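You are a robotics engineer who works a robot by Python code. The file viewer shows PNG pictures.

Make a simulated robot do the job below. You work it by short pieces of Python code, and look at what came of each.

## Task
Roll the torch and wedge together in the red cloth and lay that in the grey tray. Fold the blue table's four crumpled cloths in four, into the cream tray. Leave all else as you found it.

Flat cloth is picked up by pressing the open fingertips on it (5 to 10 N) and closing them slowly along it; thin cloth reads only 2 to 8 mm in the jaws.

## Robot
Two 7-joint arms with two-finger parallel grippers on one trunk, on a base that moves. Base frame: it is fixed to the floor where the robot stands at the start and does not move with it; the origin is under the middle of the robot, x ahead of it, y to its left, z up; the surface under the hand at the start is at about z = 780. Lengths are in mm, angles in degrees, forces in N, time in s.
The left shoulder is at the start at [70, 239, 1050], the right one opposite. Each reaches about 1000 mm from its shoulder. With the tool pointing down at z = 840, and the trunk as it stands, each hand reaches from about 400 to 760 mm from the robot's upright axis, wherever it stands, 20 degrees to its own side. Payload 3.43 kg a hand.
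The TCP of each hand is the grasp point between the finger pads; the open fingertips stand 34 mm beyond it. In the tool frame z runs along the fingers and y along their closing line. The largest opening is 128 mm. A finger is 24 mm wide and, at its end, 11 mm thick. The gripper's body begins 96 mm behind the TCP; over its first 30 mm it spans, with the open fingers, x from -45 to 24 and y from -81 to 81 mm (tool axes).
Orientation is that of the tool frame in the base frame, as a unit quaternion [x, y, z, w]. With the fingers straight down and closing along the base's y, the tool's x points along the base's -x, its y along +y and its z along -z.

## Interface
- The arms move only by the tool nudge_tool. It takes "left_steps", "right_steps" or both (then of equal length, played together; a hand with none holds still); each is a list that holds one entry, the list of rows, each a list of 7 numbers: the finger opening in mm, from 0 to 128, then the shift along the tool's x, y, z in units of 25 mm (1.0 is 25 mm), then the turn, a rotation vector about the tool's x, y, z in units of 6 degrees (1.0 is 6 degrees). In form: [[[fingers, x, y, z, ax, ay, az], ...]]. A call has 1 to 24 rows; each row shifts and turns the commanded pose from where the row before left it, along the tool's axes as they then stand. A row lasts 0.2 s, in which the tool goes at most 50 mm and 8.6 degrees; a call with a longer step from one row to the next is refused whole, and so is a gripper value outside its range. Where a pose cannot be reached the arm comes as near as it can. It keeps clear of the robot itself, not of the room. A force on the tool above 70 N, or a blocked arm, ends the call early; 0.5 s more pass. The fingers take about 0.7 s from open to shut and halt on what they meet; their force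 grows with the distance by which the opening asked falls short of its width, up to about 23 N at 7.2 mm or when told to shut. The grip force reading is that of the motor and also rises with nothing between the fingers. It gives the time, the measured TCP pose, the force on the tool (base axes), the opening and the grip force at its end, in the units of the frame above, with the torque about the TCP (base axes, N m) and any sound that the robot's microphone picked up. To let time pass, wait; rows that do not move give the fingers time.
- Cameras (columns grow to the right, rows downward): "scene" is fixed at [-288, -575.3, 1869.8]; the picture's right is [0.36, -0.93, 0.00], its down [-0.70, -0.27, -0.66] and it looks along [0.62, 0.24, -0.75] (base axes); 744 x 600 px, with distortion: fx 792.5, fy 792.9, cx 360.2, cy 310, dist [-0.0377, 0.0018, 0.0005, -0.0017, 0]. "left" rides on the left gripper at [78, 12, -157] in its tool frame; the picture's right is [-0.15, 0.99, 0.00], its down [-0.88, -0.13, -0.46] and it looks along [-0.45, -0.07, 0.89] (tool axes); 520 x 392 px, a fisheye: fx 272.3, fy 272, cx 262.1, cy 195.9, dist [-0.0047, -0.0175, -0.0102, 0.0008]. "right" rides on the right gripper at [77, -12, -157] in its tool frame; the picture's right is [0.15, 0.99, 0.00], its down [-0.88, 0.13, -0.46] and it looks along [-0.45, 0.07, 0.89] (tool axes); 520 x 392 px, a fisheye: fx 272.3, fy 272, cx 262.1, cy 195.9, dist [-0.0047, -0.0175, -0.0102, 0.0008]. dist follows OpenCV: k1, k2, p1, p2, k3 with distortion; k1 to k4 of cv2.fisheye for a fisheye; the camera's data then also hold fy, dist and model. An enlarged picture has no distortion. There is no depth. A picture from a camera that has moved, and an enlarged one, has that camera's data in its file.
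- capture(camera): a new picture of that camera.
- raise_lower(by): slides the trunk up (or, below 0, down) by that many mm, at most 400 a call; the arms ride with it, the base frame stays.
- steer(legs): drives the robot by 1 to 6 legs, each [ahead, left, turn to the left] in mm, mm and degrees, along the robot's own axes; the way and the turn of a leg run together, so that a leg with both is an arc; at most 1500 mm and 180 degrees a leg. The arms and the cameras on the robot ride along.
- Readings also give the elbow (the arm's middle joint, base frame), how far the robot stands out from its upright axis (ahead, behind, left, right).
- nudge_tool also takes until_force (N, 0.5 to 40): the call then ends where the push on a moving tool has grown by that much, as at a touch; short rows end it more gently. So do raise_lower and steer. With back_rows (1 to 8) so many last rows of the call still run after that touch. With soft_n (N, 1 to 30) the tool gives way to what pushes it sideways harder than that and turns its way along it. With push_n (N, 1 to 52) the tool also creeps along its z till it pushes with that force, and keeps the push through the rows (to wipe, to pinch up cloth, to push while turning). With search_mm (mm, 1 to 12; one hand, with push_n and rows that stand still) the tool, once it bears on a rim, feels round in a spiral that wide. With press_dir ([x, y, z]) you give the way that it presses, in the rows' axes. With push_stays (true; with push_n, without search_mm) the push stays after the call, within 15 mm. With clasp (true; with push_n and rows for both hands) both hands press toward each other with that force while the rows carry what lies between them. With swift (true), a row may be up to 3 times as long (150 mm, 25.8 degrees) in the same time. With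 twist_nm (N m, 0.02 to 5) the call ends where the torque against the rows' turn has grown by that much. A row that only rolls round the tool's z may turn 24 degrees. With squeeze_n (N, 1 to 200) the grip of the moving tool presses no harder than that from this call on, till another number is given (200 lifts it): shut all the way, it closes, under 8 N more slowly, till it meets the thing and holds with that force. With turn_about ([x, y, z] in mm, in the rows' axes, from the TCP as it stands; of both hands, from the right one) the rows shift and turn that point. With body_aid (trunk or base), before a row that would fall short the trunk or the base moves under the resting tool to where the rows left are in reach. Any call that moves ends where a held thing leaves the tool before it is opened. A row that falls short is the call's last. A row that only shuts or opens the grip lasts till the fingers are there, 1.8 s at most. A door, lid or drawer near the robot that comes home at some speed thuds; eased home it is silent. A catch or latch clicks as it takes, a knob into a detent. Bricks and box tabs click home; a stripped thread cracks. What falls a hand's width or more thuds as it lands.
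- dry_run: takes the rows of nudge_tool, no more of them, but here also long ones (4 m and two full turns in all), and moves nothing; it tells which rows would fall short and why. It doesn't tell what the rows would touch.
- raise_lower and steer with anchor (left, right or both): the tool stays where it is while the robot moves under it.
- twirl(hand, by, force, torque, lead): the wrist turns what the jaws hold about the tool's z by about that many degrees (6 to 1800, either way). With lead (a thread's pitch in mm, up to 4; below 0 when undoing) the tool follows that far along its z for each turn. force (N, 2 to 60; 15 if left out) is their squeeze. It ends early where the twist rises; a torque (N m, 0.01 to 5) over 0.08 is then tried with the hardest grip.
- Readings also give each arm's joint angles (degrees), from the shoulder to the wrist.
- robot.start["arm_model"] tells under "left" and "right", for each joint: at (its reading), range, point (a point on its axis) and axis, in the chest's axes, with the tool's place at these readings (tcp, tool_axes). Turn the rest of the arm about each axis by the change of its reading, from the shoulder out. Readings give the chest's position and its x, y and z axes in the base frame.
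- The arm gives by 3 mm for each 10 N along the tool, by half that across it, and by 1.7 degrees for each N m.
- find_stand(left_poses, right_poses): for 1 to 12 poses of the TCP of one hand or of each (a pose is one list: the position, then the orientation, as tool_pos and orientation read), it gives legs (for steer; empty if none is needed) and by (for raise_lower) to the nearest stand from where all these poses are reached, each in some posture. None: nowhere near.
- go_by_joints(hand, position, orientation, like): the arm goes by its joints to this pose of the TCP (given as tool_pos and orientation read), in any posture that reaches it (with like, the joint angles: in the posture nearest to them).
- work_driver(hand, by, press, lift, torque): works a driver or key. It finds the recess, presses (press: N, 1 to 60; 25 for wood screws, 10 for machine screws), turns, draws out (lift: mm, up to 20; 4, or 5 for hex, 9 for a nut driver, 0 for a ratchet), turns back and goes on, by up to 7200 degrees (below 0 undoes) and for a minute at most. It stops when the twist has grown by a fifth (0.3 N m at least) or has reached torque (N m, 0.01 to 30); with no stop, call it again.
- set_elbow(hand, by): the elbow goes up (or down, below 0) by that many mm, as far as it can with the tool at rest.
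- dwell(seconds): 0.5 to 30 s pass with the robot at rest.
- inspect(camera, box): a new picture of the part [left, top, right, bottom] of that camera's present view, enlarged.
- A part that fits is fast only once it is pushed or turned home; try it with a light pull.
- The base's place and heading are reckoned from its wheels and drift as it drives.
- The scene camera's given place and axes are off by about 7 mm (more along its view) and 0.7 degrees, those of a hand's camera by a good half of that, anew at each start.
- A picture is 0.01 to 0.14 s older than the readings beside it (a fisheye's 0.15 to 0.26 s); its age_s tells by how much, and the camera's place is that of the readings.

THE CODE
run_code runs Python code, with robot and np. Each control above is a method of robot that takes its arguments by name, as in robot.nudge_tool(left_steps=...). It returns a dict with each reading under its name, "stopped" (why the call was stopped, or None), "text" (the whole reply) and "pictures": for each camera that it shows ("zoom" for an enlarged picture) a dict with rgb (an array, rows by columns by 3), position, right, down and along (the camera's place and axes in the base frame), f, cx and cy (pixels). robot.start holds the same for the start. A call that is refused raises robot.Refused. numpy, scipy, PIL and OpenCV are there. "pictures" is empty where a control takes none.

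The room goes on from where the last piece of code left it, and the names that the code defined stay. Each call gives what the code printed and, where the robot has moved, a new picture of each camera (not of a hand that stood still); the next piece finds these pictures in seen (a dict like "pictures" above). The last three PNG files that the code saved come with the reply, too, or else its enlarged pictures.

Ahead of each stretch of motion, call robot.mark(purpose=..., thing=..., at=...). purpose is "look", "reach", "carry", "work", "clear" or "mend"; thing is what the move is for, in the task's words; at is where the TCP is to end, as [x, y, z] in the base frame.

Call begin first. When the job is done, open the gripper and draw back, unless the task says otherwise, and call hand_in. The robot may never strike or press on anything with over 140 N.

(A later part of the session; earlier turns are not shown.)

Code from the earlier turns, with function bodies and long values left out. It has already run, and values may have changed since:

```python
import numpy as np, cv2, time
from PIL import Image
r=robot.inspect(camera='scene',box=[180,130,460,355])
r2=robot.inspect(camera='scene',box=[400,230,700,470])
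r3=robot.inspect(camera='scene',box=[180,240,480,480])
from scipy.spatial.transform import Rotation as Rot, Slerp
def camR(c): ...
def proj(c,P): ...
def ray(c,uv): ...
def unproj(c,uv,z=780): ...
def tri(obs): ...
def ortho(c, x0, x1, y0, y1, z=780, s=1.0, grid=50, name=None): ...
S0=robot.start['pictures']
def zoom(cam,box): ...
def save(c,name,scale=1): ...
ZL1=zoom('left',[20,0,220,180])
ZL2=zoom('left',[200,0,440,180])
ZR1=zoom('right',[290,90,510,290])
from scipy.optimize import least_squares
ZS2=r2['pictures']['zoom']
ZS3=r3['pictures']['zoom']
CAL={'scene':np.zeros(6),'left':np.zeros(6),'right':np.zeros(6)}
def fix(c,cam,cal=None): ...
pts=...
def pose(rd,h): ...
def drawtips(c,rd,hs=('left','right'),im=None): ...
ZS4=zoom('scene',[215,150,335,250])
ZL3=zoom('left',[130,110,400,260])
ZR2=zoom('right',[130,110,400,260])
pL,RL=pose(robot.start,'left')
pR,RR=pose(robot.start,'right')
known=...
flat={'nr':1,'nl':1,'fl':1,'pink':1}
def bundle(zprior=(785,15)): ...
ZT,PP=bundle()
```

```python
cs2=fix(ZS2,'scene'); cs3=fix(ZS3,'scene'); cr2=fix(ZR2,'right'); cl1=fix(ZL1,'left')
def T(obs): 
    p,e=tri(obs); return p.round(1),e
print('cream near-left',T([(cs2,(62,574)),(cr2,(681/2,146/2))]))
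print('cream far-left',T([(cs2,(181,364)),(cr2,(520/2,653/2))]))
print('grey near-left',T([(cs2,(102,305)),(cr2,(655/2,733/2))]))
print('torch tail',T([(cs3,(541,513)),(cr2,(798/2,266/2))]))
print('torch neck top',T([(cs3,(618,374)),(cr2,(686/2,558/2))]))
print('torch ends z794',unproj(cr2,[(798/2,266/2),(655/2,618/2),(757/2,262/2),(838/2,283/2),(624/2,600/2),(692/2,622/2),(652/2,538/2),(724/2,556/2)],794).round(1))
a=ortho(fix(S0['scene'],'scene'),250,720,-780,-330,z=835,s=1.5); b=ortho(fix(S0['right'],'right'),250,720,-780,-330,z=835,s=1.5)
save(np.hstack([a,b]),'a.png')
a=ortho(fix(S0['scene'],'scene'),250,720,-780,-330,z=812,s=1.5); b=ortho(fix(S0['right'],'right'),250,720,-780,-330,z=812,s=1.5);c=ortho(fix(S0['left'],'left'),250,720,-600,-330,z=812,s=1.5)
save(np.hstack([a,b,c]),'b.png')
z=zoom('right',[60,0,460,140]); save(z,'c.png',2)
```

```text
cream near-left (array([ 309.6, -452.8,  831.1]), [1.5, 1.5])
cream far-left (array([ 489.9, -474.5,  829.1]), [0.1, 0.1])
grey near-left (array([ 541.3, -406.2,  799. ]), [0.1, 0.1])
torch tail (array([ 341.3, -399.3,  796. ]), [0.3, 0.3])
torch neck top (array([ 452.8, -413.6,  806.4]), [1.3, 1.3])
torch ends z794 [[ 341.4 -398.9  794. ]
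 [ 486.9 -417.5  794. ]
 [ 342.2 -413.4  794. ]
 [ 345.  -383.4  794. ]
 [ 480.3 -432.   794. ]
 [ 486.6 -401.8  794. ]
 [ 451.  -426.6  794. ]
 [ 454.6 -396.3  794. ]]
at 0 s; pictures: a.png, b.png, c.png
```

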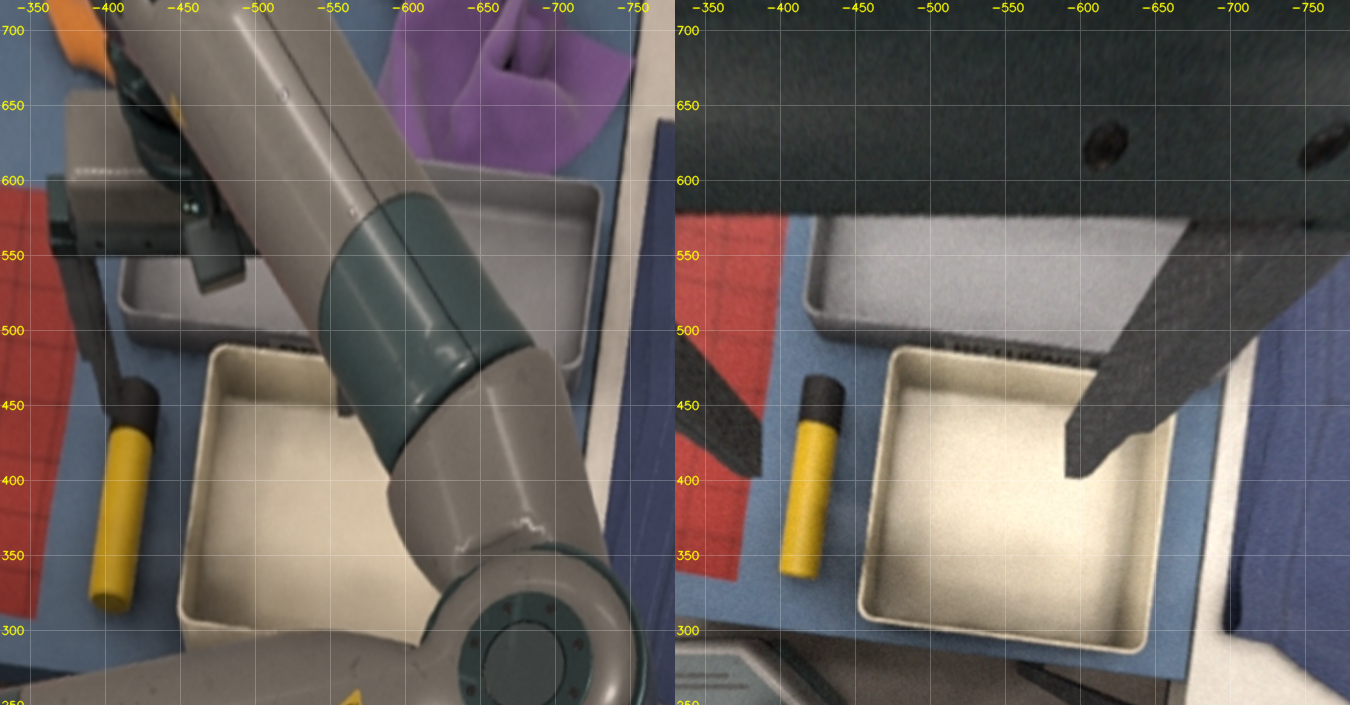

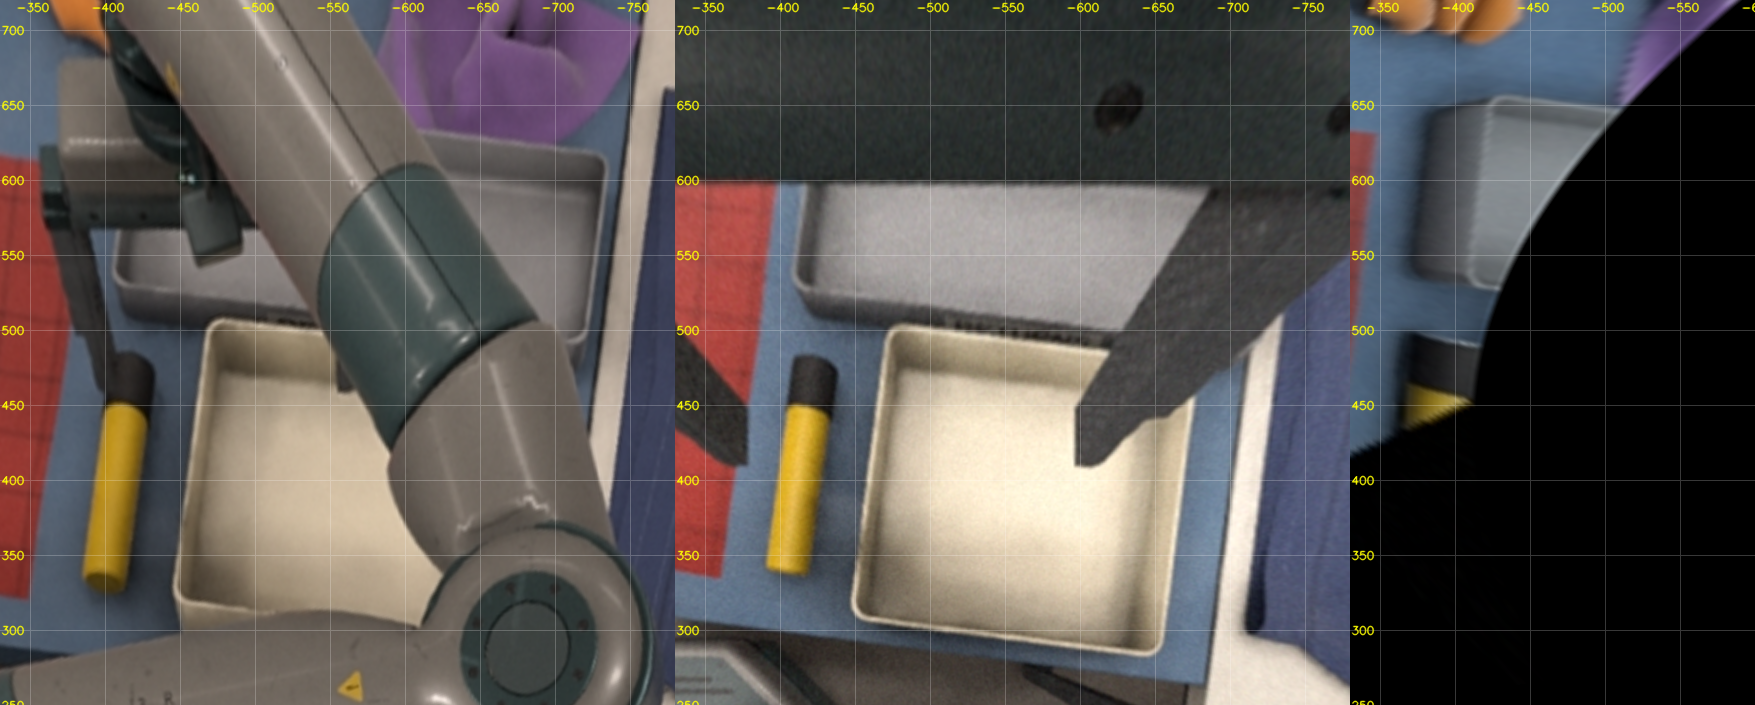

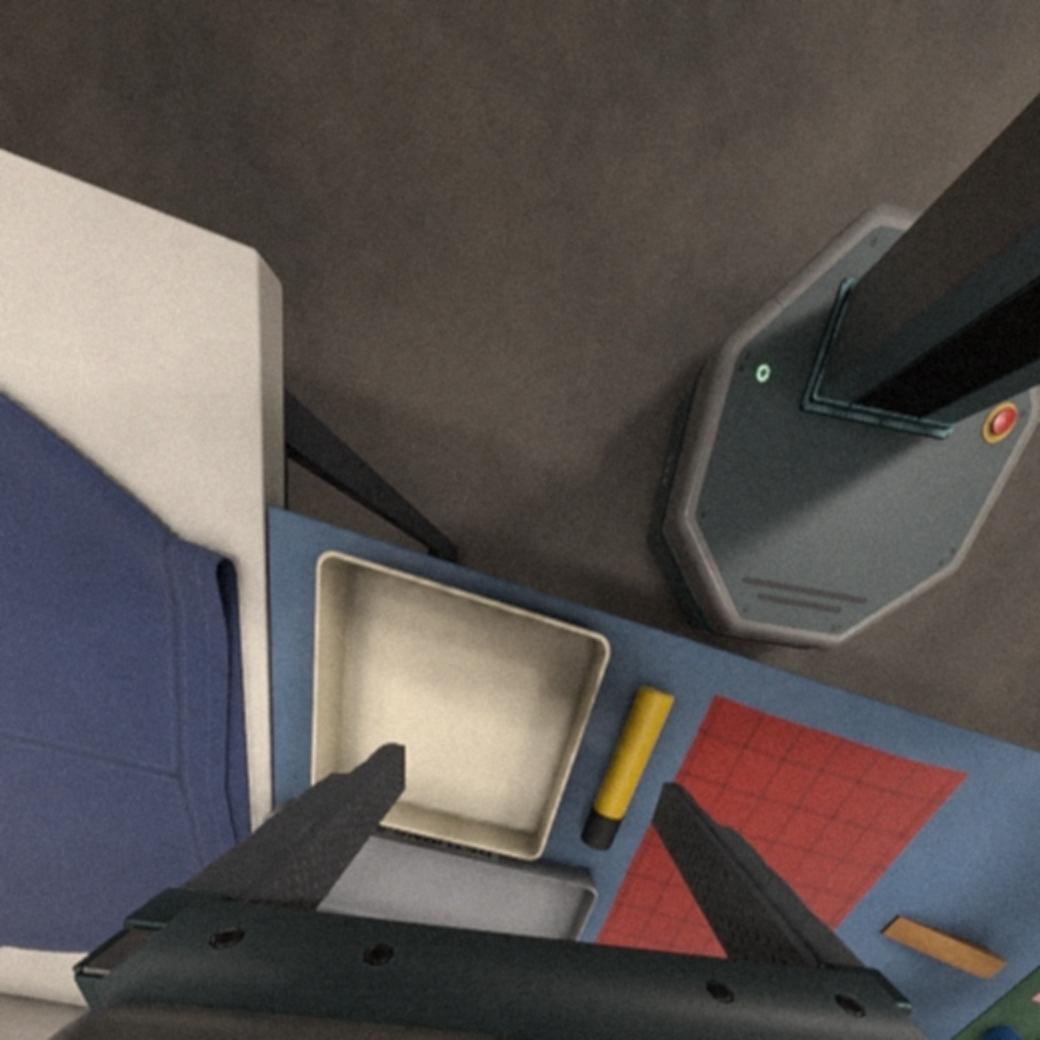

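```python
AM=robot.start['arm_model']
def fk(h,q):
    m=AM[h]; R=np.eye(3); t=np.zeros(3); P=[]
    for i in range(7):
        a=np.array(m['axis'][i],float); a/=np.linalg.norm(a); p=np.array(m['point'][i],float)
        P.append(R@p+t)
        Ri=Rot.from_rotvec(a*np.radians(q[i]-m['at'][i])).as_matrix()
        t=R@(p-Ri@p)+t; R=R@Ri
    return R@np.array(m['tcp'])+t, R@np.array(m['tool_axes']).T, np.array(P)
def ik(h,p,R,q0,chest):
    cp,cR=chest; pc=cR.T@(np.array(p)-cp); Rc=cR.T@R.as_matrix(); rg=np.array(AM[h]['range'])
    q0=np.clip(q0,rg[:,0]+3.1,rg[:,1]-3.1)
    def res(q):
        a,b,_=fk(h,q); return np.r_[a-pc,200*Rot.from_matrix(b@Rc.T).as_rotvec(),0.01*(q-q0)]
    s=least_squares(res,q0,bounds=(rg[:,0]+3,rg[:,1]-3)); return s.x,np.linalg.norm(s.fun[:6])
def Rz(a): return Rot.from_euler('z',a,degrees=True)
R0=Rot.from_quat([0,1,0,0])
def ori(yaw,tilt=0,tdir=0):
    # yaw about the vertical; the finger tips lean by tilt toward the heading tdir
    ax=np.array([np.sin(np.radians(tdir)),-np.cos(np.radians(tdir)),0])
    return Rot.from_rotvec(ax*np.radians(tilt))*Rz(yaw)*R0
print(ori(0,30,0).apply([0,0,1]))
def tcp_of(tip,R): return np.array(tip,float)-R.apply([0,0,34])
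def chest_at(x,y,hd,z=1050): return (np.array([x,y,z],float),Rz(hd).as_matrix())
tests=[('left',(366,-130,780),ori(-98)),('right',(345,-305,780),ori(-98)),('left',(660,-170,780),ori(-98)),('right',(640,-345,780),ori(-98)),
('right',(574,-571,785),ori(-98)),('right',(388,-558,785),ori(-98)),('right',(320,-550,785),ori(-98)),('right',(790,-575,780),ori(-60)),('right',(735,-762,780),ori(-60)),('right',(800,-380,780),ori(-60)),
('left',(760,-60,780),ori(-60)),('left',(880,10,780),ori(-60)),('left',(770,-290,780),ori(-60)),('right',(770,-290,780),ori(-60)),('left',(450,-450,900),ori(-98))]
for st in [(0,0,0),(0,-200,-7),(20,-230,-7)]:
    print(st)
    for h,tip,R in tests:
        q,e=ik(h,tcp_of(tip,R),R,np.array(AM[h]['at']),chest_at(*st)); print('  ',h,tip,q.round(0),round(e,1))
```

```text
[ 0.5        0.        -0.8660254]
(0, 0, 0)
   left (366, -130, 780) [ 91.  -3. -91. 114.  91. -88.  19.] 0.0
   right (345, -305, 780) [-34. 144.   9. 141. -74.  36. -21.] 27.1
   left (660, -170, 780) [ 91. -13. -93.  50.  93. -89. -35.] 0.0
   right (640, -345, 780) [-57. 144.  32.  92. -59.  56. -50.] 0.0
   right (574, -571, 785) [-45. 128.  13.  86. -56.  58. -77.] 0.0
   right (388, -558, 785) [  8. 106. -22. 118. -82.  71. -59.] 0.0
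   right (320, -550, 785) [ 16. 117. -40. 128. -80.  58. -60.] 0.0
   right (790, -575, 780) [ -63.  144.   15.   56.  -34.   51. -129.] 62.3
   right (735, -762, 780) [ -63.  138.    0.   46.  -20.   50. -150.] 80.8
   right (800, -380, 780) [ -63.  144.   36.   73.  -56.   51. -101.] 68.7
   left (760, -60, 780) [ 91. -10. -93.  30.  93. -89. -20.] 0.0
   left (880, 10, 780) [ 90. -12. -92.  10.  90. -79. -38.] 50.7
   left (770, -290, 780) [ 89. -20. -90.  34.  87. -71.  -6.] 87.7
   right (770, -290, 780) [-63. 144.  42.  83. -63.  51. -88.] 69.9
   left (450, -450, 900) [104. -20. -90.  75. 102. -65.  -3.] 116.2
(0, -200, -7)
   left (366, -130, 780) [ 95.  31. -96. 141.  92. -84.  18.] 8.5
   right (345, -305, 780) [-63. 144.  60. 141. -83.  52.   8.] 68.4
   left (660, -170, 780) [ 91.  25. -92.  88.  91. -89. -28.] 0.0
   right (640, -345, 780) [-63. 144.  54. 110. -77.  45. -24.] 113.7
   right (574, -571, 785) [-57. 144.  37.  99. -64.  57. -47.] 0.0
   right (388, -558, 785) [-41. 134.  24. 134. -81.  50. -23.] 0.0
   right (320, -550, 785) [-33. 144.   9. 141. -77.  36. -26.] 16.9
   right (790, -575, 780) [-63. 144.  42.  81. -64.  44. -96.] 111.0
   right (735, -762, 780) [ -63.  144.   28.   65.  -48.   52. -121.] 60.1
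   right (800, -380, 780) [-63. 144.  50.  97. -74.  36. -75.] 181.7
   left (760, -60, 780) [ 91.  29. -93.  69.  92. -89. -13.] 0.0
   left (880, 10, 780) [ 90.  10. -93.  10.  93. -87. -53.] 11.0
   left (770, -290, 780) [ 91.  -2. -93.  37.  93. -89. -14.] 0.0
   right (770, -290, 780) [-63. 144.  53. 104. -78.  33. -66.] 208.4
   left (450, -450, 900) [ 99.  -9. -82.  85.  99. -97.   5.] 0.0
(20, -230, -7)
   left (366, -130, 780) [  98.   34. -100.  141.   97.  -82.   15.] 29.3
   right (345, -305, 780) [-63. 144.  61. 141. -79.  49.   6.] 91.2
   left (660, -170, 780) [ 91.  30. -92.  95.  91. -89. -26.] 0.0
   right (640, -345, 780) [-63. 144.  55. 113. -79.  43. -20.] 121.9
   right (574, -571, 785) [-57. 144.  39. 104. -68.  57. -39.] 0.0
   right (388, -558, 785) [-43. 135.  28. 139. -84.  51. -15.] 0.0
   right (320, -550, 785) [-36. 144.  15. 141. -72.  40. -25.] 35.4
   right (790, -575, 780) [-63. 144.  44.  85. -66.  45. -92.] 104.8
   right (735, -762, 780) [ -63.  144.   30.   68.  -50.   54. -117.] 45.7
   right (800, -380, 780) [-63. 144.  51. 100. -75.  36. -72.] 183.6
   left (760, -60, 780) [ 91.  34. -93.  75.  92. -89. -12.] 0.0
   left (880, 10, 780) [ 90.  17. -93.  20.  93. -89. -49.] 0.0
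   left (770, -290, 780) [ 91.   6. -93.  52.  92. -89.  -7.] 0.0
   right (770, -290, 780) [-63. 144.  54. 107. -79.  33. -63.] 214.3
   left (450, -450, 900) [ 99.  -6. -81.  94. 100. -97.  10.] 0.0
at 0 s; pictures: none, as the robot has not moved
```

```python
SEED={'left':np.array([95,30,-92,95,92,-90,0.]),'right':np.array([95,30,92,95,-92,90,-60.])}
tests+=[('right',(414,-408,785),ori(-7)),('right',(345,-305,780),ori(82)),('right',(640,-345,780),ori(82)),('right',(500,-200,780),ori(0)),('left',(500,-100,780),ori(0))]
for st in [(0,0,0),(-30,-170,-7),(0,-200,-7)]:
    print(st)
    for h,tip,R in tests:
        q,e=ik(h,tcp_of(tip,R),R,SEED[h],chest_at(*st)); el=fk(h,q)[2][3]; c=chest_at(*st); print('  ',h,tip,q.round(0),round(e,1),(c[1]@el+c[0]).round(0))
```

```text
(0, 0, 0)
   left (366, -130, 780) [ 92.  -3. -92. 114.  91. -87.  19.] 0.0 [ 492.  184. 1064.]
   right (345, -305, 780) [ 134.  -20.  144.  141.   73.   40. -169.] 29.7 [ 379. -108. 1316.]
   left (660, -170, 780) [ 91. -13. -92.  50.  92. -89. -35.] 0.0 [ 477.  114. 1055.]
   right (640, -345, 780) [ 121.  -13.  144.   92.   51.   51. -131.] 0.0 [ 440. -157. 1247.]
   right (574, -571, 785) [ 126.   15.  144.   86.   30.   46. -137.] 0.0 [ 412. -367. 1270.]
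   right (388, -558, 785) [ 131.   10.  127.  119. -120.  -38.   -1.] 0.0 [ 394. -336. 1310.]
   right (320, -550, 785) [ 137.   15.  125.  128. -117.  -30.  -13.] 0.0 [ 356. -370. 1339.]
   right (790, -575, 780) [  93.   22.  142.   10.   37.   81. -148.] 20.0 [ 456. -419. 1050.]
   right (735, -762, 780) [  91.   34.  112.   10. -111.  -76.   17.] 53.3 [ 404. -502. 1048.]
   right (800, -380, 780) [ 103.    2.  144.   37.   36.   73. -143.] 0.0 [ 489. -269. 1122.]
   left (760, -60, 780) [ 90. -10. -92.  30.  92. -89. -20.] 0.0 [ 482.  133. 1053.]
   left (880, 10, 780) [ 89. -12. -90.  10.  88. -79. -38.] 50.7 [ 480.  124. 1048.]
   left (770, -290, 780) [ 89. -20. -90.  34.  87. -71.  -6.] 87.7 [ 458.   64. 1042.]
   right (770, -290, 780) [ 110.  -11.  144.   57.   42.   65. -145.] 0.0 [ 475. -177. 1170.]
   left (450, -450, 900) [104. -20. -90.  75. 102. -65.  -3.] 116.2 [ 446.   65. 1147.]
   right (414, -408, 785) [ 136.   -3.  144.  131. -115.  -28.  -82.] 0.0 [ 380. -236. 1344.]
   right (345, -305, 780) [133. -20. 144. 141.  76.  40.   6.] 27.3 [ 383. -108. 1310.]
   right (640, -345, 780) [121. -13. 144.  92.  51.  51.  49.] 0.0 [ 440. -157. 1247.]
   right (500, -200, 780) [  80.  -20.  144.  141. -161.  112.   41.] 312.7 [ 465. -109.  957.]
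   left (500, -100, 780) [ 92.   4. -93.  99.  92. -87.  95.] 0.0 [ 496.  238. 1068.]
(-30, -170, -7)
   left (366, -130, 780) [ 92.  29. -93. 136.  90. -88.  16.] 0.0 [ 475.  190. 1064.]
   right (345, -305, 780) [ 129.  -20.  144.  135.   76.   70. -169.] 164.5 [ 356. -326. 1286.]
   left (660, -170, 780) [ 91.  19. -92.  78.  92. -88. -33.] 0.0 [ 491.  123. 1058.]
   right (640, -345, 780) [104. -20. 144.  43.  46.  87. -97.] 75.1 [ 422. -335. 1127.]
   right (574, -571, 785) [ 121.  -15.  144.   90.   51.   52. -135.] 0.0 [ 387. -363. 1245.]
   right (388, -558, 785) [ 131.  -19.  144.  127.   71.   41. -169.] 0.0 [ 345. -333. 1304.]
   right (320, -550, 785) [ 134.  -19.  144.  135.   68.   38. -169.] 20.1 [ 334. -332. 1318.]
   right (790, -575, 780) [  93.    2.  144.   10.   36.   81. -135.] 20.6 [ 428. -500. 1050.]
   right (735, -762, 780) [  93.   16.  143.   10.   37.   80. -149.] 25.5 [ 394. -599. 1050.]
   right (800, -380, 780) [  93.  -12.  144.   10.   37.   82. -121.] 16.8 [ 436. -395. 1050.]
   left (760, -60, 780) [ 91.  22. -93.  57.  92. -89. -18.] 0.0 [ 488.  140. 1056.]
   left (880, 10, 780) [ 90.   8. -88.  10.  87. -83. -51.] 31.4 [ 494.   34. 1049.]
   left (770, -290, 780) [ 90. -15. -93.  10.  93. -87. -28.] 12.7 [ 450. -130. 1050.]
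   right (770, -290, 780) [  86.  -15.  -22.   10. -159.   94. -109.] 3.4 [ 431. -345. 1050.]
   left (450, -450, 900) [101. -13. -85.  74. 100. -95.  -3.] 0.0 [ 448. -114. 1135.]
   right (414, -408, 785) [  79.  -20.  144.  141. -161.  112.   41.] 322.8 [ 416. -335.  946.]
   right (345, -305, 780) [127. -20. 144. 141.  87.  71. -10.] 156.1 [ 363. -327. 1276.]
   right (640, -345, 780) [104. -20. 144.  43.  46.  87.  83.] 75.0 [ 422. -335. 1127.]
   right (500, -200, 780) [  76.  -20.  144.  118. -161.  112.   39.] 478.5 [ 411. -334.  928.]
   left (500, -100, 780) [ 93.  35. -94. 117.  91. -87.  88.] 0.0 [ 458.  235. 1065.]
(0, -200, -7)
   left (366, -130, 780) [ 97.  31. -98. 141.  92. -83.  18.] 8.5 [ 498.  177. 1091.]
   right (345, -305, 780) [ 130.  -20.  144.  140.   75.   71. -169.] 184.4 [ 381. -356. 1293.]
   left (660, -170, 780) [ 91.  25. -93.  88.  91. -88. -28.] 0.0 [ 513.  134. 1060.]
   right (640, -345, 780) [ 99. -20. 144.  30.  43.  97. -88.] 100.8 [ 457. -366. 1092.]
   right (574, -571, 785) [ 123.  -20.  144.   98.   57.   51. -140.] 2.0 [ 406. -359. 1254.]
   right (388, -558, 785) [ 132.  -20.  144.  131.   71.   43. -169.] 16.6 [ 369. -354. 1308.]
   right (320, -550, 785) [ 135.  -20.  144.  139.   68.   41. -169.] 32.4 [ 358. -353. 1322.]
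   right (790, -575, 780) [  97.   -2.  144.   21.   37.   81. -137.] 0.0 [ 462. -497. 1079.]
   right (735, -762, 780) [  95.   14.  144.   14.   35.   83. -149.] 0.0 [ 431. -614. 1062.]
   right (800, -380, 780) [  96.  -17.  144.   18.   38.   82. -122.] 0.0 [ 463. -391. 1072.]
   left (760, -60, 780) [ 91.  29. -93.  69.  92. -88. -13.] 0.0 [ 505.  162. 1058.]
   left (880, 10, 780) [ 90.  10. -92.  10.  92. -87. -53.] 11.0 [ 525.   20. 1050.]
   left (770, -290, 780) [ 90.  -2. -92.  37.  92. -89. -14.] 0.0 [ 513.  -71. 1054.]
   right (770, -290, 780) [  75.  -13.  -22.   35. -161.  109. -102.] 0.0 [ 454. -382.  971.]
   left (450, -450, 900) [102.  -9. -85.  85. 102. -94.   4.] 0.0 [ 489. -115. 1140.]
   right (414, -408, 785) [  76.  -20.  144.  141. -161.  112.   42.] 338.9 [ 441. -364.  928.]
   right (345, -305, 780) [125. -20. 144. 141.  83.  74.  -9.] 175.5 [ 399. -358. 1265.]
   right (640, -345, 780) [ 99. -20. 144.  30.  43.  97.  92.] 100.7 [ 457. -366. 1092.]
   right (500, -200, 780) [  72.    6.  -69.  105. -103.  112.  -94.] 0.0 [ 444. -511.  931.]
   left (500, -100, 780) [ 93.  40. -94. 124.  91. -87.  91.] 0.0 [ 473.  237. 1065.]
at 0 s; pictures: none, as the robot has not moved
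```

```python
SEED['right']=np.array([85,30,-88,95,-90,90,-60.])
for st in [(0,0,0),(-30,-170,-7),(0,-200,-7)]:
    print(st)
    for h,tip,R in tests:
        if h=='left': continue
        q,e=ik(h,tcp_of(tip,R),R,SEED[h],chest_at(*st)); el=fk(h,q)[2][3]; c=chest_at(*st); print('  ',h,tip,q.round(0),round(e,1),(c[1]@el+c[0]).round(0))
```

```text
(0, 0, 0)
   right (345, -305, 780) [ 53.  63. -45. 141. -86. 110.  -8.] 27.1 [ 255. -607.  939.]
   right (640, -345, 780) [ 88.  50. -87.  92. -91.  91. -40.] 0.0 [ 367. -544. 1042.]
   right (574, -571, 785) [ 87.  70. -86.  86. -91.  91. -66.] 0.0 [ 241. -630. 1047.]
   right (388, -558, 785) [ 87.  94. -87. 118. -90.  90. -58.] 0.0 [  68. -667. 1054.]
   right (320, -550, 785) [ 87. 103. -87. 128. -89.  90. -57.] 0.0 [ 1.000e+00 -6.620e+02  1.057e+03]
   right (790, -575, 780) [  90.   29.  -92.   10.  -89.   85. -139.] 19.9 [ 456. -419. 1050.]
   right (735, -762, 780) [  89.   42.  -89.   10.  -91.   78. -152.] 53.4 [ 404. -503. 1048.]
   right (800, -380, 780) [  89.   27.  -88.   37.  -91.   90. -111.] 0.0 [ 463. -403. 1048.]
   right (770, -290, 780) [ 89.  29. -88.  57. -91.  91. -92.] 0.0 [ 457. -417. 1046.]
   right (414, -408, 785) [  87.   79.  -86.  131.  -90.   91. -121.] 0.0 [ 180. -652. 1048.]
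   right (345, -305, 780) [  66.   56.  -61.  141.  -83.  112. -169.] 53.7 [ 312. -579.  963.]
   right (640, -345, 780) [ 123.   40. -144.  116. -108.   53. -169.] 105.1 [ 366. -499. 1213.]
   right (500, -200, 780) [  88.   45.  -87.  122.  -91.   92. -103.] 0.0 [ 390. -520. 1041.]
(-30, -170, -7)
   right (345, -305, 780) [ 87.  29. -87. 136. -90.  92.  18.] 0.0 [ 371. -642. 1037.]
   right (640, -345, 780) [ 88.  21. -88.  78. -92.  91. -31.] 0.0 [ 401. -584. 1043.]
   right (574, -571, 785) [ 88.  47. -87.  91. -91.  92. -46.] 0.0 [ 283. -743. 1045.]
   right (388, -558, 785) [ 87.  66. -86. 127. -90.  92. -28.] 0.0 [ 166. -813. 1045.]
   right (320, -550, 785) [ 87.  71. -86. 139. -89.  91. -22.] 0.0 [ 126. -826. 1046.]
   right (790, -575, 780) [  89.    9.  -86.   10.  -94.   86. -126.] 20.6 [ 428. -500. 1050.]
   right (735, -762, 780) [  90.   23.  -91.   10.  -89.   84. -140.] 25.5 [ 394. -599. 1050.]
   right (800, -380, 780) [  90.   -5.  -92.   10.  -89.   86. -112.] 16.8 [ 436. -395. 1050.]
   right (770, -290, 780) [  90.  -12.  -89.   10.  -91.   89. -105.] 3.4 [ 431. -345. 1050.]
   right (414, -408, 785) [ 88.  44. -87. 127. -90.  92. -97.] 0.0 [ 301. -727. 1042.]
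   right (345, -305, 780) [  88.   29.  -88.  136.  -90.   92. -162.] 0.0 [ 371. -642. 1039.]
   right (640, -345, 780) [ 122.   10. -144.  104.  -93.   36. -169.] 89.5 [ 371. -513. 1256.]
   right (500, -200, 780) [ 88.  13. -88. 102. -91.  91. -98.] 0.0 [ 421. -529. 1042.]
(0, -200, -7)
   right (345, -305, 780) [ 88.  24. -88. 139. -90.  92.  27.] 0.0 [ 422. -634. 1036.]
   right (640, -345, 780) [ 88.  20. -88.  85. -92.  92. -24.] 0.0 [ 432. -612. 1042.]
   right (574, -571, 785) [ 88.  48. -87.  99. -91.  92. -39.] 0.0 [ 307. -778. 1044.]
   right (388, -558, 785) [ 87.  65. -86. 134. -90.  92. -20.] 0.0 [ 202. -840. 1045.]
   right (320, -550, 785) [ 61.  65. -54. 141. -87. 105. -16.] 16.9 [ 178. -841.  969.]
   right (790, -575, 780) [  90.   12.  -89.   21.  -91.   90. -118.] 0.0 [ 453. -552. 1050.]
   right (735, -762, 780) [  90.   24.  -89.   14.  -91.   90. -136.] 0.1 [ 421. -635. 1050.]
   right (800, -380, 780) [  90.   -4.  -89.   18.  -91.   90. -105.] 0.0 [ 466. -436. 1050.]
   right (770, -290, 780) [ 89.  -3. -89.  35. -91.  90. -88.] 0.0 [ 466. -439. 1049.]
   right (414, -408, 785) [ 88.  41. -87. 132. -90.  92. -89.] 0.0 [ 348. -739. 1042.]
   right (345, -305, 780) [  88.   24.  -88.  139.  -90.   92. -153.] 0.0 [ 422. -634. 1039.]
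   right (640, -345, 780) [ 121.   10. -139.  106.  -90.   41. -169.] 78.4 [ 404. -540. 1253.]
   right (500, -200, 780) [ 88.  10. -88. 105. -91.  92. -92.] 0.0 [ 456. -535. 1041.]
at 0 s; pictures: none, as the robot has not moved
```

```python
STATE={'rd':robot.start}
def show(rd,hs=('left','right')):
    STATE['rd']=rd
    print('t',rd['t'],'stopped:',rd['stopped'])
    for h in hs:
        p,R=pose(rd,h); print(' ',h,'tip',(p+R.apply([0,0,34])).round(1),'z',R.apply([0,0,1]).round(2),'y',R.apply([0,1,0]).round(2),'w',rd[h+'_width'],'g',rd[h+'_grasp_force'],'F',rd[h+'_force'],'q',np.round(rd[h+'_joint angles']).astype(int).tolist())
    return rd
Rt=ori(-7.4); pt=np.array([414,-408,930.])
q1,e=ik('right',pt,Rt,SEED['right'],chest_at(0,0,0)); q0=np.array(AM['right']['at']); print(q1.round(),e)
for s in np.linspace(0,1,7):
    a,b,P=fk('right',q0+(q1-q0)*s); print((a+[0,0,1050]).round(),b[:,2].round(2),(P[3]+[0,0,1050]).round())
robot.mark(purpose='reach',thing='torch',at=pt.tolist())
rd=show(robot.go_by_joints(hand='right',position=pt.tolist(),orientation=Rt.as_quat().tolist(),like=q1.tolist()))
print(rd['text'])
```

```text
[  96.   77.  -76.  128.  -76.  105. -120.] 0.002714862620932535
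[ 372. -490.  980.] [ 0. -0. -1.] [  80. -652. 1162.]
[ 363. -494.  959.] [ 0.01  0.05 -1.  ] [  69. -661. 1125.]
[ 364. -485.  939.] [ 0.   0.1 -1. ] [  75. -665. 1090.]
[ 373. -468.  924.] [-0.    0.13 -0.99] [  96. -666. 1064.]
[ 386. -446.  918.] [-0.01  0.12 -0.99] [ 126. -663. 1051.]
[ 401. -424.  920.] [-0.01  0.08 -1.  ] [ 161. -656. 1053.]
[ 414. -408.  930.] [-0. -0. -1.] [ 194. -647. 1073.]
t 5.2 stopped: None
  left tip [655.7 -41.8 909.4] z [-0.  0. -1.] y [-0.  1.  0.] w 128.0 g 0.1 F [0.2, 0.2, -0.4] q [101, 6, -88, 72, 100, -97, 67]
  right tip [ 413.9 -408.3  896.1] z [-0.    0.01 -1.  ] y [0.13 0.99 0.01] w 128.0 g 0.2 F [-0.7, -0.1, -0.3] q [94, 77, -73, 129, -75, 106, -118]
t: 5.2
left_tool_pos: [655.8, -41.9, 943.4]
left_orientation: [-0.001, 1.0, 0.001, -0.001]
left_force: [0.2, 0.2, -0.4]
left_moment: [-0.05, 0.05, 0.0]
left_width: 128.0
left_grasp_force: 0.1
left_joint angles: [101.4, 6.2, -87.6, 72.2, 99.7, -96.9, 66.8]
left_elbow: [491.0, 254.0, 1136.0]
right_tool_pos: [414.0, -408.5, 930.1]
right_orientation: [0.066, 0.998, 0.003, -0.001]
right_force: [-0.7, -0.1, -0.3]
right_moment: [0.01, -0.11, -0.01]
right_width: 128.0
right_grasp_force: 0.2
right_joint angles: [94.3, 77.0, -72.8, 128.9, -75.4, 105.6, -118.3]
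right_elbow: [196.0, -650.0, 1069.0]
trunk travel left (down, up): [-530.0, 410.0]
robot x, y, heading: [0.2, 1.8, -0.1]
stands out: [710.0, 300.0, 320.0, 730.0]
chest position: [4.0, -2.0, 1049.6]
chest axes: [[1.0, 0.0001, -0.0038], [-0.0001, 1.0, 0.0019], [0.0038, -0.0019, 1.0]]
at 5 s; pictures: scene, right
```

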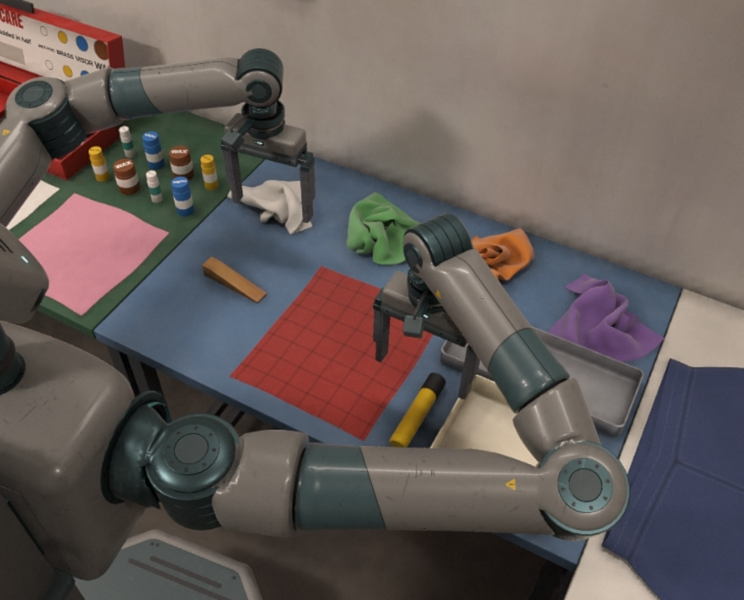

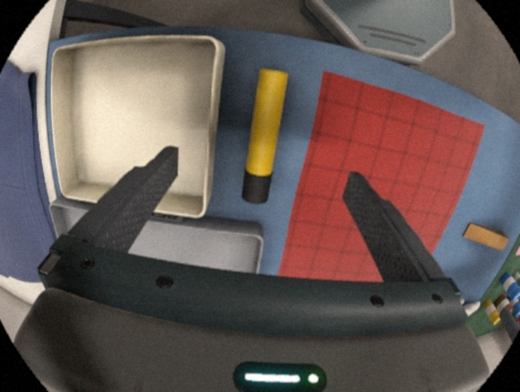

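```python
def cap(cam): return robot.capture(camera=cam)['pictures'][cam]
B0={k:cap(k) for k in ('left','right','scene')}
robot.mark(purpose='reach',thing='torch and wedge',at=[414,-408,930])
rd=show(robot.steer(legs=[[-5,-160,-7]],anchor='both'))
print(rd['robot x, y, heading'],rd['chest position'],rd['stands out'])
B1={k:cap(k) for k in ('left','right','scene')}
a=ortho(fix(B1['left'],'left'),300,900,-500,200,z=ZT); b=ortho(fix(B1['right'],'right'),300,900,-700,0,z=ZT)
save(np.hstack([a,b]),'a.png')
```

```text
t 9.1 stopped: None
  left tip [656.  -39.8 909.3] z [ 0. -0. -1.] y [ 0.  1. -0.] w 128.0 g 0.1 F [0.1, 0.3, 0.2] q [102, 35, -88, 90, 99, -99, 63]
  right tip [ 413.6 -406.   896.5] z [-0.01  0.   -1.  ] y [ 0.13  0.99 -0.  ] w 128.0 g 0.1 F [-1.0, -0.3, -0.3] q [96, 44, -75, 128, -75, 102, -94]
[-14.6, -154.4, -7.1] [-10.4, -157.9, 1049.4] [700.0, 300.0, 530.0, 590.0]
at 9 s; pictures: scene, a.png
```

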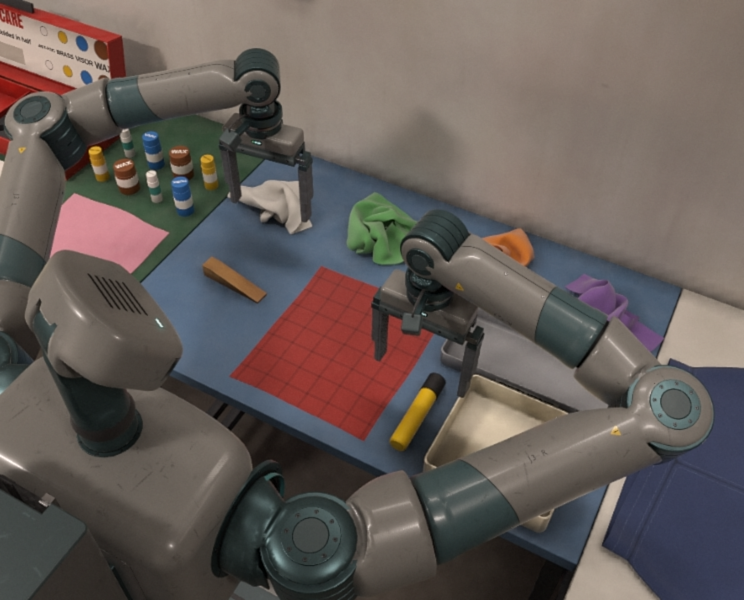

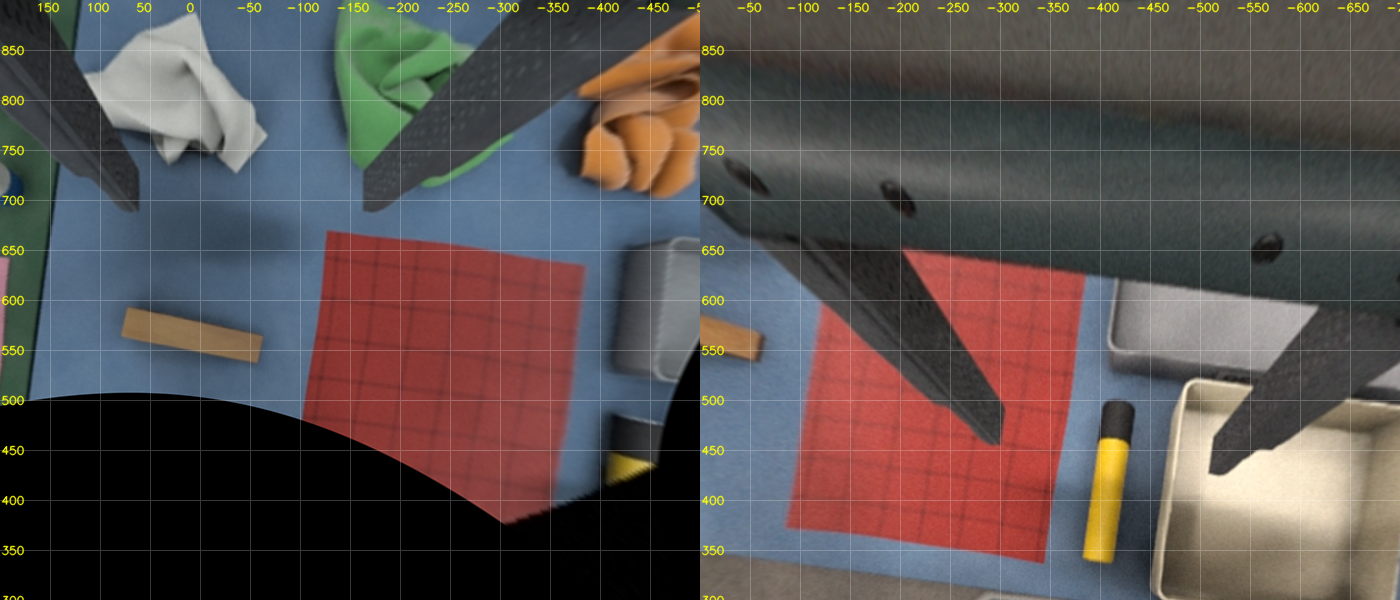

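```python
from scipy.interpolate import PchipInterpolator, CubicHermiteSpline
YAW={'left':0.,'right':-7.}; WCMD={'left':128.,'right':128.}
def p2R(q): return ori(q[3],np.hypot(q[4],q[5]),np.degrees(np.arctan2(q[5],q[4])))
def cur(h):
    p,R=pose(STATE['rd'],h); z=R.apply([0,0,1]); t=np.degrees(np.arccos(np.clip(-z[2],-1,1))); d=np.arctan2(z[1],z[0])
    Ry=ori(0,t,np.degrees(d))*R0.inv(); M=(Ry.inv()*R*R0.inv()).as_matrix(); y=np.degrees(np.arctan2(M[1,0],M[0,0]))
    y+=360*round((YAW[h]-y)/360)
    return np.r_[p+34*z,y,t*np.cos(d),t*np.sin(d),WCMD[h]]
def W(p,yaw,w,tilt=0,tdir=0): return np.r_[np.array(p,float),yaw,tilt*np.cos(np.radians(tdir)),tilt*np.sin(np.radians(tdir)),w]
def spline(h,wps,n,start=None):
    ts=[0]+[t for t,_ in wps]; Q=np.array([cur(h) if start is None else start]+[q for _,q in wps])
    d=PchipInterpolator(ts,Q)(ts,1); sl=np.diff(Q,axis=0)/np.diff(ts)[:,None]
    d[0]=0.6*sl[0]; d[-1]=0.4*sl[-1]
    return CubicHermiteSpline(ts,Q,d)(np.minimum(np.arange(1,n+1),ts[-1]))
def torows(h,Q,start=None):
    q=cur(h) if start is None else start; R=p2R(q); p=tcp_of(q[:3],R); rows=[]
    for q in Q:
        R2=p2R(q); p2=tcp_of(q[:3],R2)
        rows.append([float(np.clip(q[6],0,128))]+(R.inv().apply(p2-p)/25).tolist()+(np.degrees((R.inv()*R2).as_rotvec())/6).tolist()); R,p=R2,p2
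    return rows
def build(left=None,right=None):
    w={h:x for h,x in (('left',left),('right',right)) if x}
    n=int(max(x[-1][0] for x in w.values())); Q={h:spline(h,x,n) for h,x in w.items()}
    rows={h:torows(h,Q[h]) for h in w}
    return Q,rows
def steps(rows): return {h:(round(25*np.linalg.norm(np.array(r)[:,1:4],axis=1).max(),1),round(6*np.linalg.norm(np.array(r)[:,4:],axis=1).max(),1)) for h,r in rows.items()}
def dry(left=None,right=None):
    Q,rows=build(left,right); print(steps(rows)); print(robot.dry_run(**{h+'_steps':[r] for h,r in rows.items()})['text'])
def go(left=None,right=None,quiet=False,**kw):
    Q,rows=build(left,right)
    rd=robot.nudge_tool(**{h+'_steps':[r] for h,r in rows.items()},**kw)
    for h in Q: YAW[h]=Q[h][-1][3]; WCMD[h]=Q[h][-1][6]
    STATE['rd']=rd
    if not quiet or rd['stopped']: show(rd,list(Q))
    for h in Q:
        e=np.linalg.norm(cur(h)[:3]-Q[h][-1][:3])
        if e>3 and not kw.get('until_force') and not kw.get('push_n'): print('  !!',h,'off by',(cur(h)[:3]-Q[h][-1][:3]).round(1))
    return rd
def grip(left=None,right=None,n=1,**kw):
    a={}
    for h,w in (('left',left),('right',right)):
        if w is not None:
            ws=list(w) if np.ndim(w) else [w]*n
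            a[h+'_steps']=[[[float(x),0,0,0,0,0,0] for x in ws]]; WCMD[h]=float(ws[-1])
    return show(robot.nudge_tool(**a,**kw),[k[:-6] for k in a])
Lw=[(11,W((571,23,835),-88,56)),(14,W((570.5,25,812),-102,52))]
Rw=[(9,W((414,-407.5,850),-7.4,54)),(14,W((414,-407.5,820),-7.4,52))]
dry(Lw,Rw)
robot.mark(purpose='reach',thing='torch and wedge',at=[414,-407.5,817])
Lw=[(13,W((571,23,830),-97,54)),(15,W((570.5,25,815),-102,52))]
Rw=[(9,W((414,-407.5,850),-7.4,54)),(15,W((414,-407.5,820),-7.4,52))]
Q,rows=build(Lw,Rw); print(steps(rows))
```

```text
{'left': (np.float64(14.7), np.float64(9.4)), 'right': (np.float64(7.1), np.float64(0.1))}
every row is in reach
{'left': (np.float64(12.5), np.float64(9.2)), 'right': (np.float64(5.9), np.float64(0.1))}
at 9 s; pictures: scene
```

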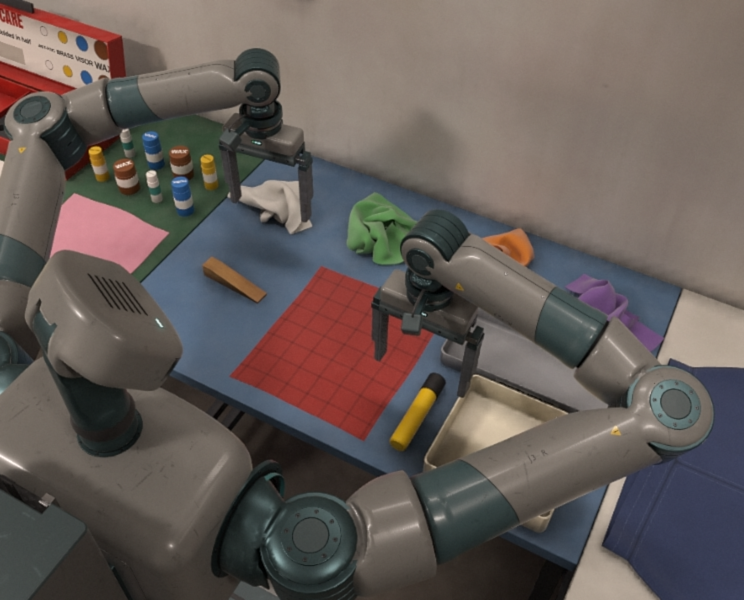

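```python
def build(left=None,right=None):
    w={h:x for h,x in (('left',left),('right',right)) if x}
    n0=int(max(x[-1][0] for x in w.values()))
    for n in range(n0,3*n0+10):
        Q={h:spline(h,[(t*n/n0,q) for t,q in x],n) for h,x in w.items()}
        rows={h:torows(h,Q[h]) for h in w}
        if all(a<=48 and b<=8.45 for a,b in steps(rows).values()): break
    return Q,rows
def go(left=None,right=None,quiet=False,**kw):
    Q,rows=build(left,right); n=len(next(iter(rows.values()))); k=-(-n//24); m=-(-n//k)
    for i in range(0,n,m):
        rd=robot.nudge_tool(**{h+'_steps':[r[i:i+m]] for h,r in rows.items()},**kw)
        j=min(i+m,n)-1
        for h in Q: YAW[h]=Q[h][j][3]; WCMD[h]=Q[h][j][6]
        STATE['rd']=rd
        if rd['stopped']: break
    if not quiet or rd['stopped']: print('rows',n,end=' '); show(rd,list(Q))
    for h in Q:
        e=np.linalg.norm(cur(h)[:3]-Q[h][-1][:3])
        if e>3 and not kw.get('until_force') and not kw.get('push_n'): print('  !!',h,'off by',(cur(h)[:3]-Q[h][-1][:3]).round(1))
    return rd
def dry(left=None,right=None):
    Q,rows=build(left,right); n=len(next(iter(rows.values())))
    if n>24:
        idx=np.linspace(0,n-1,24).round().astype(int); rows={h:torows(h,Q[h][idx]) for h in Q}
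    print(n,'rows',robot.dry_run(**{h+'_steps':[r] for h,r in rows.items()})['text'])
Lw=[(13,W((571,23,822),-100,54)),(17,W((570.5,25,785),-102,52))]
Rw=[(9,W((414,-407.5,852),-7.4,54)),(17,W((414,-407.5,785),-7.4,52))]
robot.mark(purpose='reach',thing='torch and wedge',at=[414,-407.5,819])
rd=go(Lw,Rw)
```

```text
rows 21 t 14.6 stopped: None
  left tip [569.8  25.5 785.9] z [ 0.  0. -1.] y [ 0.98 -0.2   0.  ] w 52.0 g 0.1 F [0.1, 0.0, 0.1] q [89, 49, -87, 113, 90, -92, -31]
  right tip [ 413.9 -408.9  784. ] z [-0. -0. -1.] y [ 0.13  0.99 -0.  ] w 52.8 g 0.0 F [0.1, 0.0, 0.6] q [84, 46, -81, 131, -91, 96, -95]
at 15 s; pictures: scene, right, left
```

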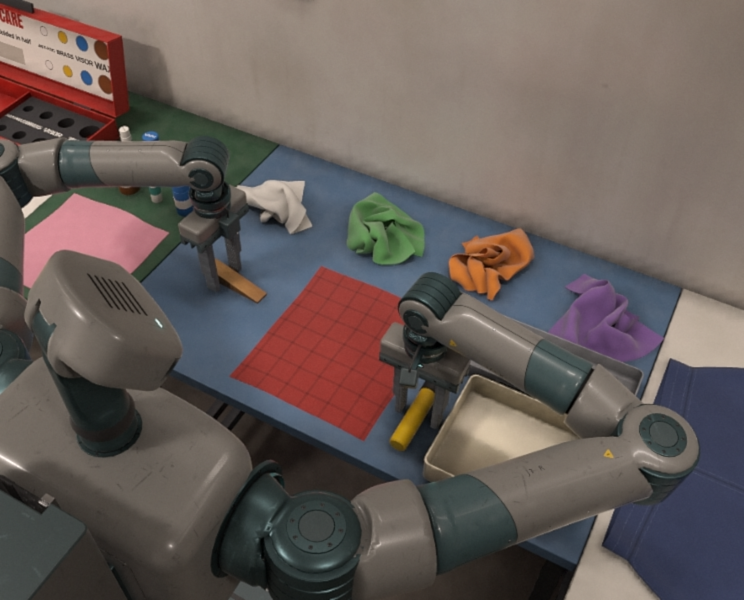

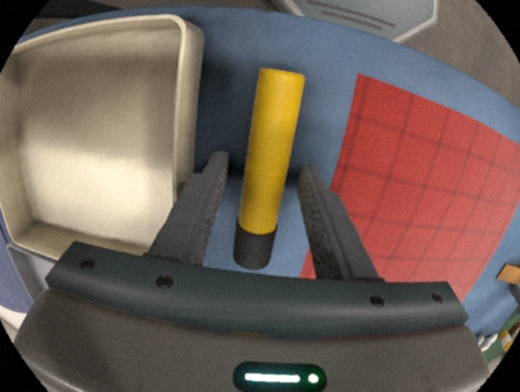

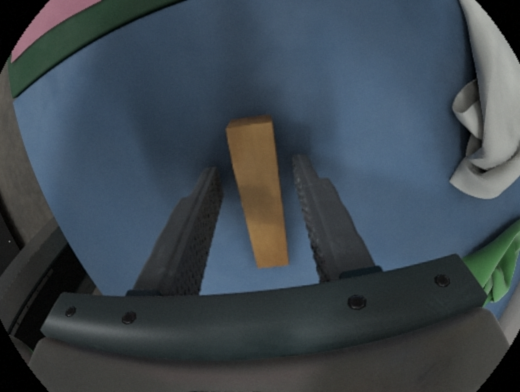

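```python
robot.mark(purpose='reach',thing='torch and wedge',at=[414,-408,818])
rd=grip(left=[34,24,16,16],right=[38,28,20,20])
C0={'white':zoom('scene',[215,150,335,250]),'green':zoom('scene',[325,180,445,280]),'orange':zoom('scene',[430,215,550,315]),'purple':zoom('scene',[545,265,675,375])}
save(np.hstack([C0['white']['rgb'][:600],C0['green']['rgb'][:600]]),'a.png'); save(np.hstack([C0['orange']['rgb'][:600],C0['purple']['rgb'][:600]]),'b.png')
```

```text
t 16.0 stopped: None
  left tip [569.4  25.3 785.9] z [-0.  0. -1.] y [ 0.98 -0.21 -0.  ] w 27.2 g 21.9 F [-0.5, -0.4, 0.1] q [89, 49, -87, 113, 90, -92, -31]
  right tip [ 414.4 -408.9  784.4] z [ 0.  0. -1.] y [0.13 0.99 0.  ] w 28.0 g 21.5 F [-0.8, 0.0, 0.1] q [84, 46, -81, 131, -91, 96, -95]
at 16 s; pictures: scene, right, left, a.png, b.png
```

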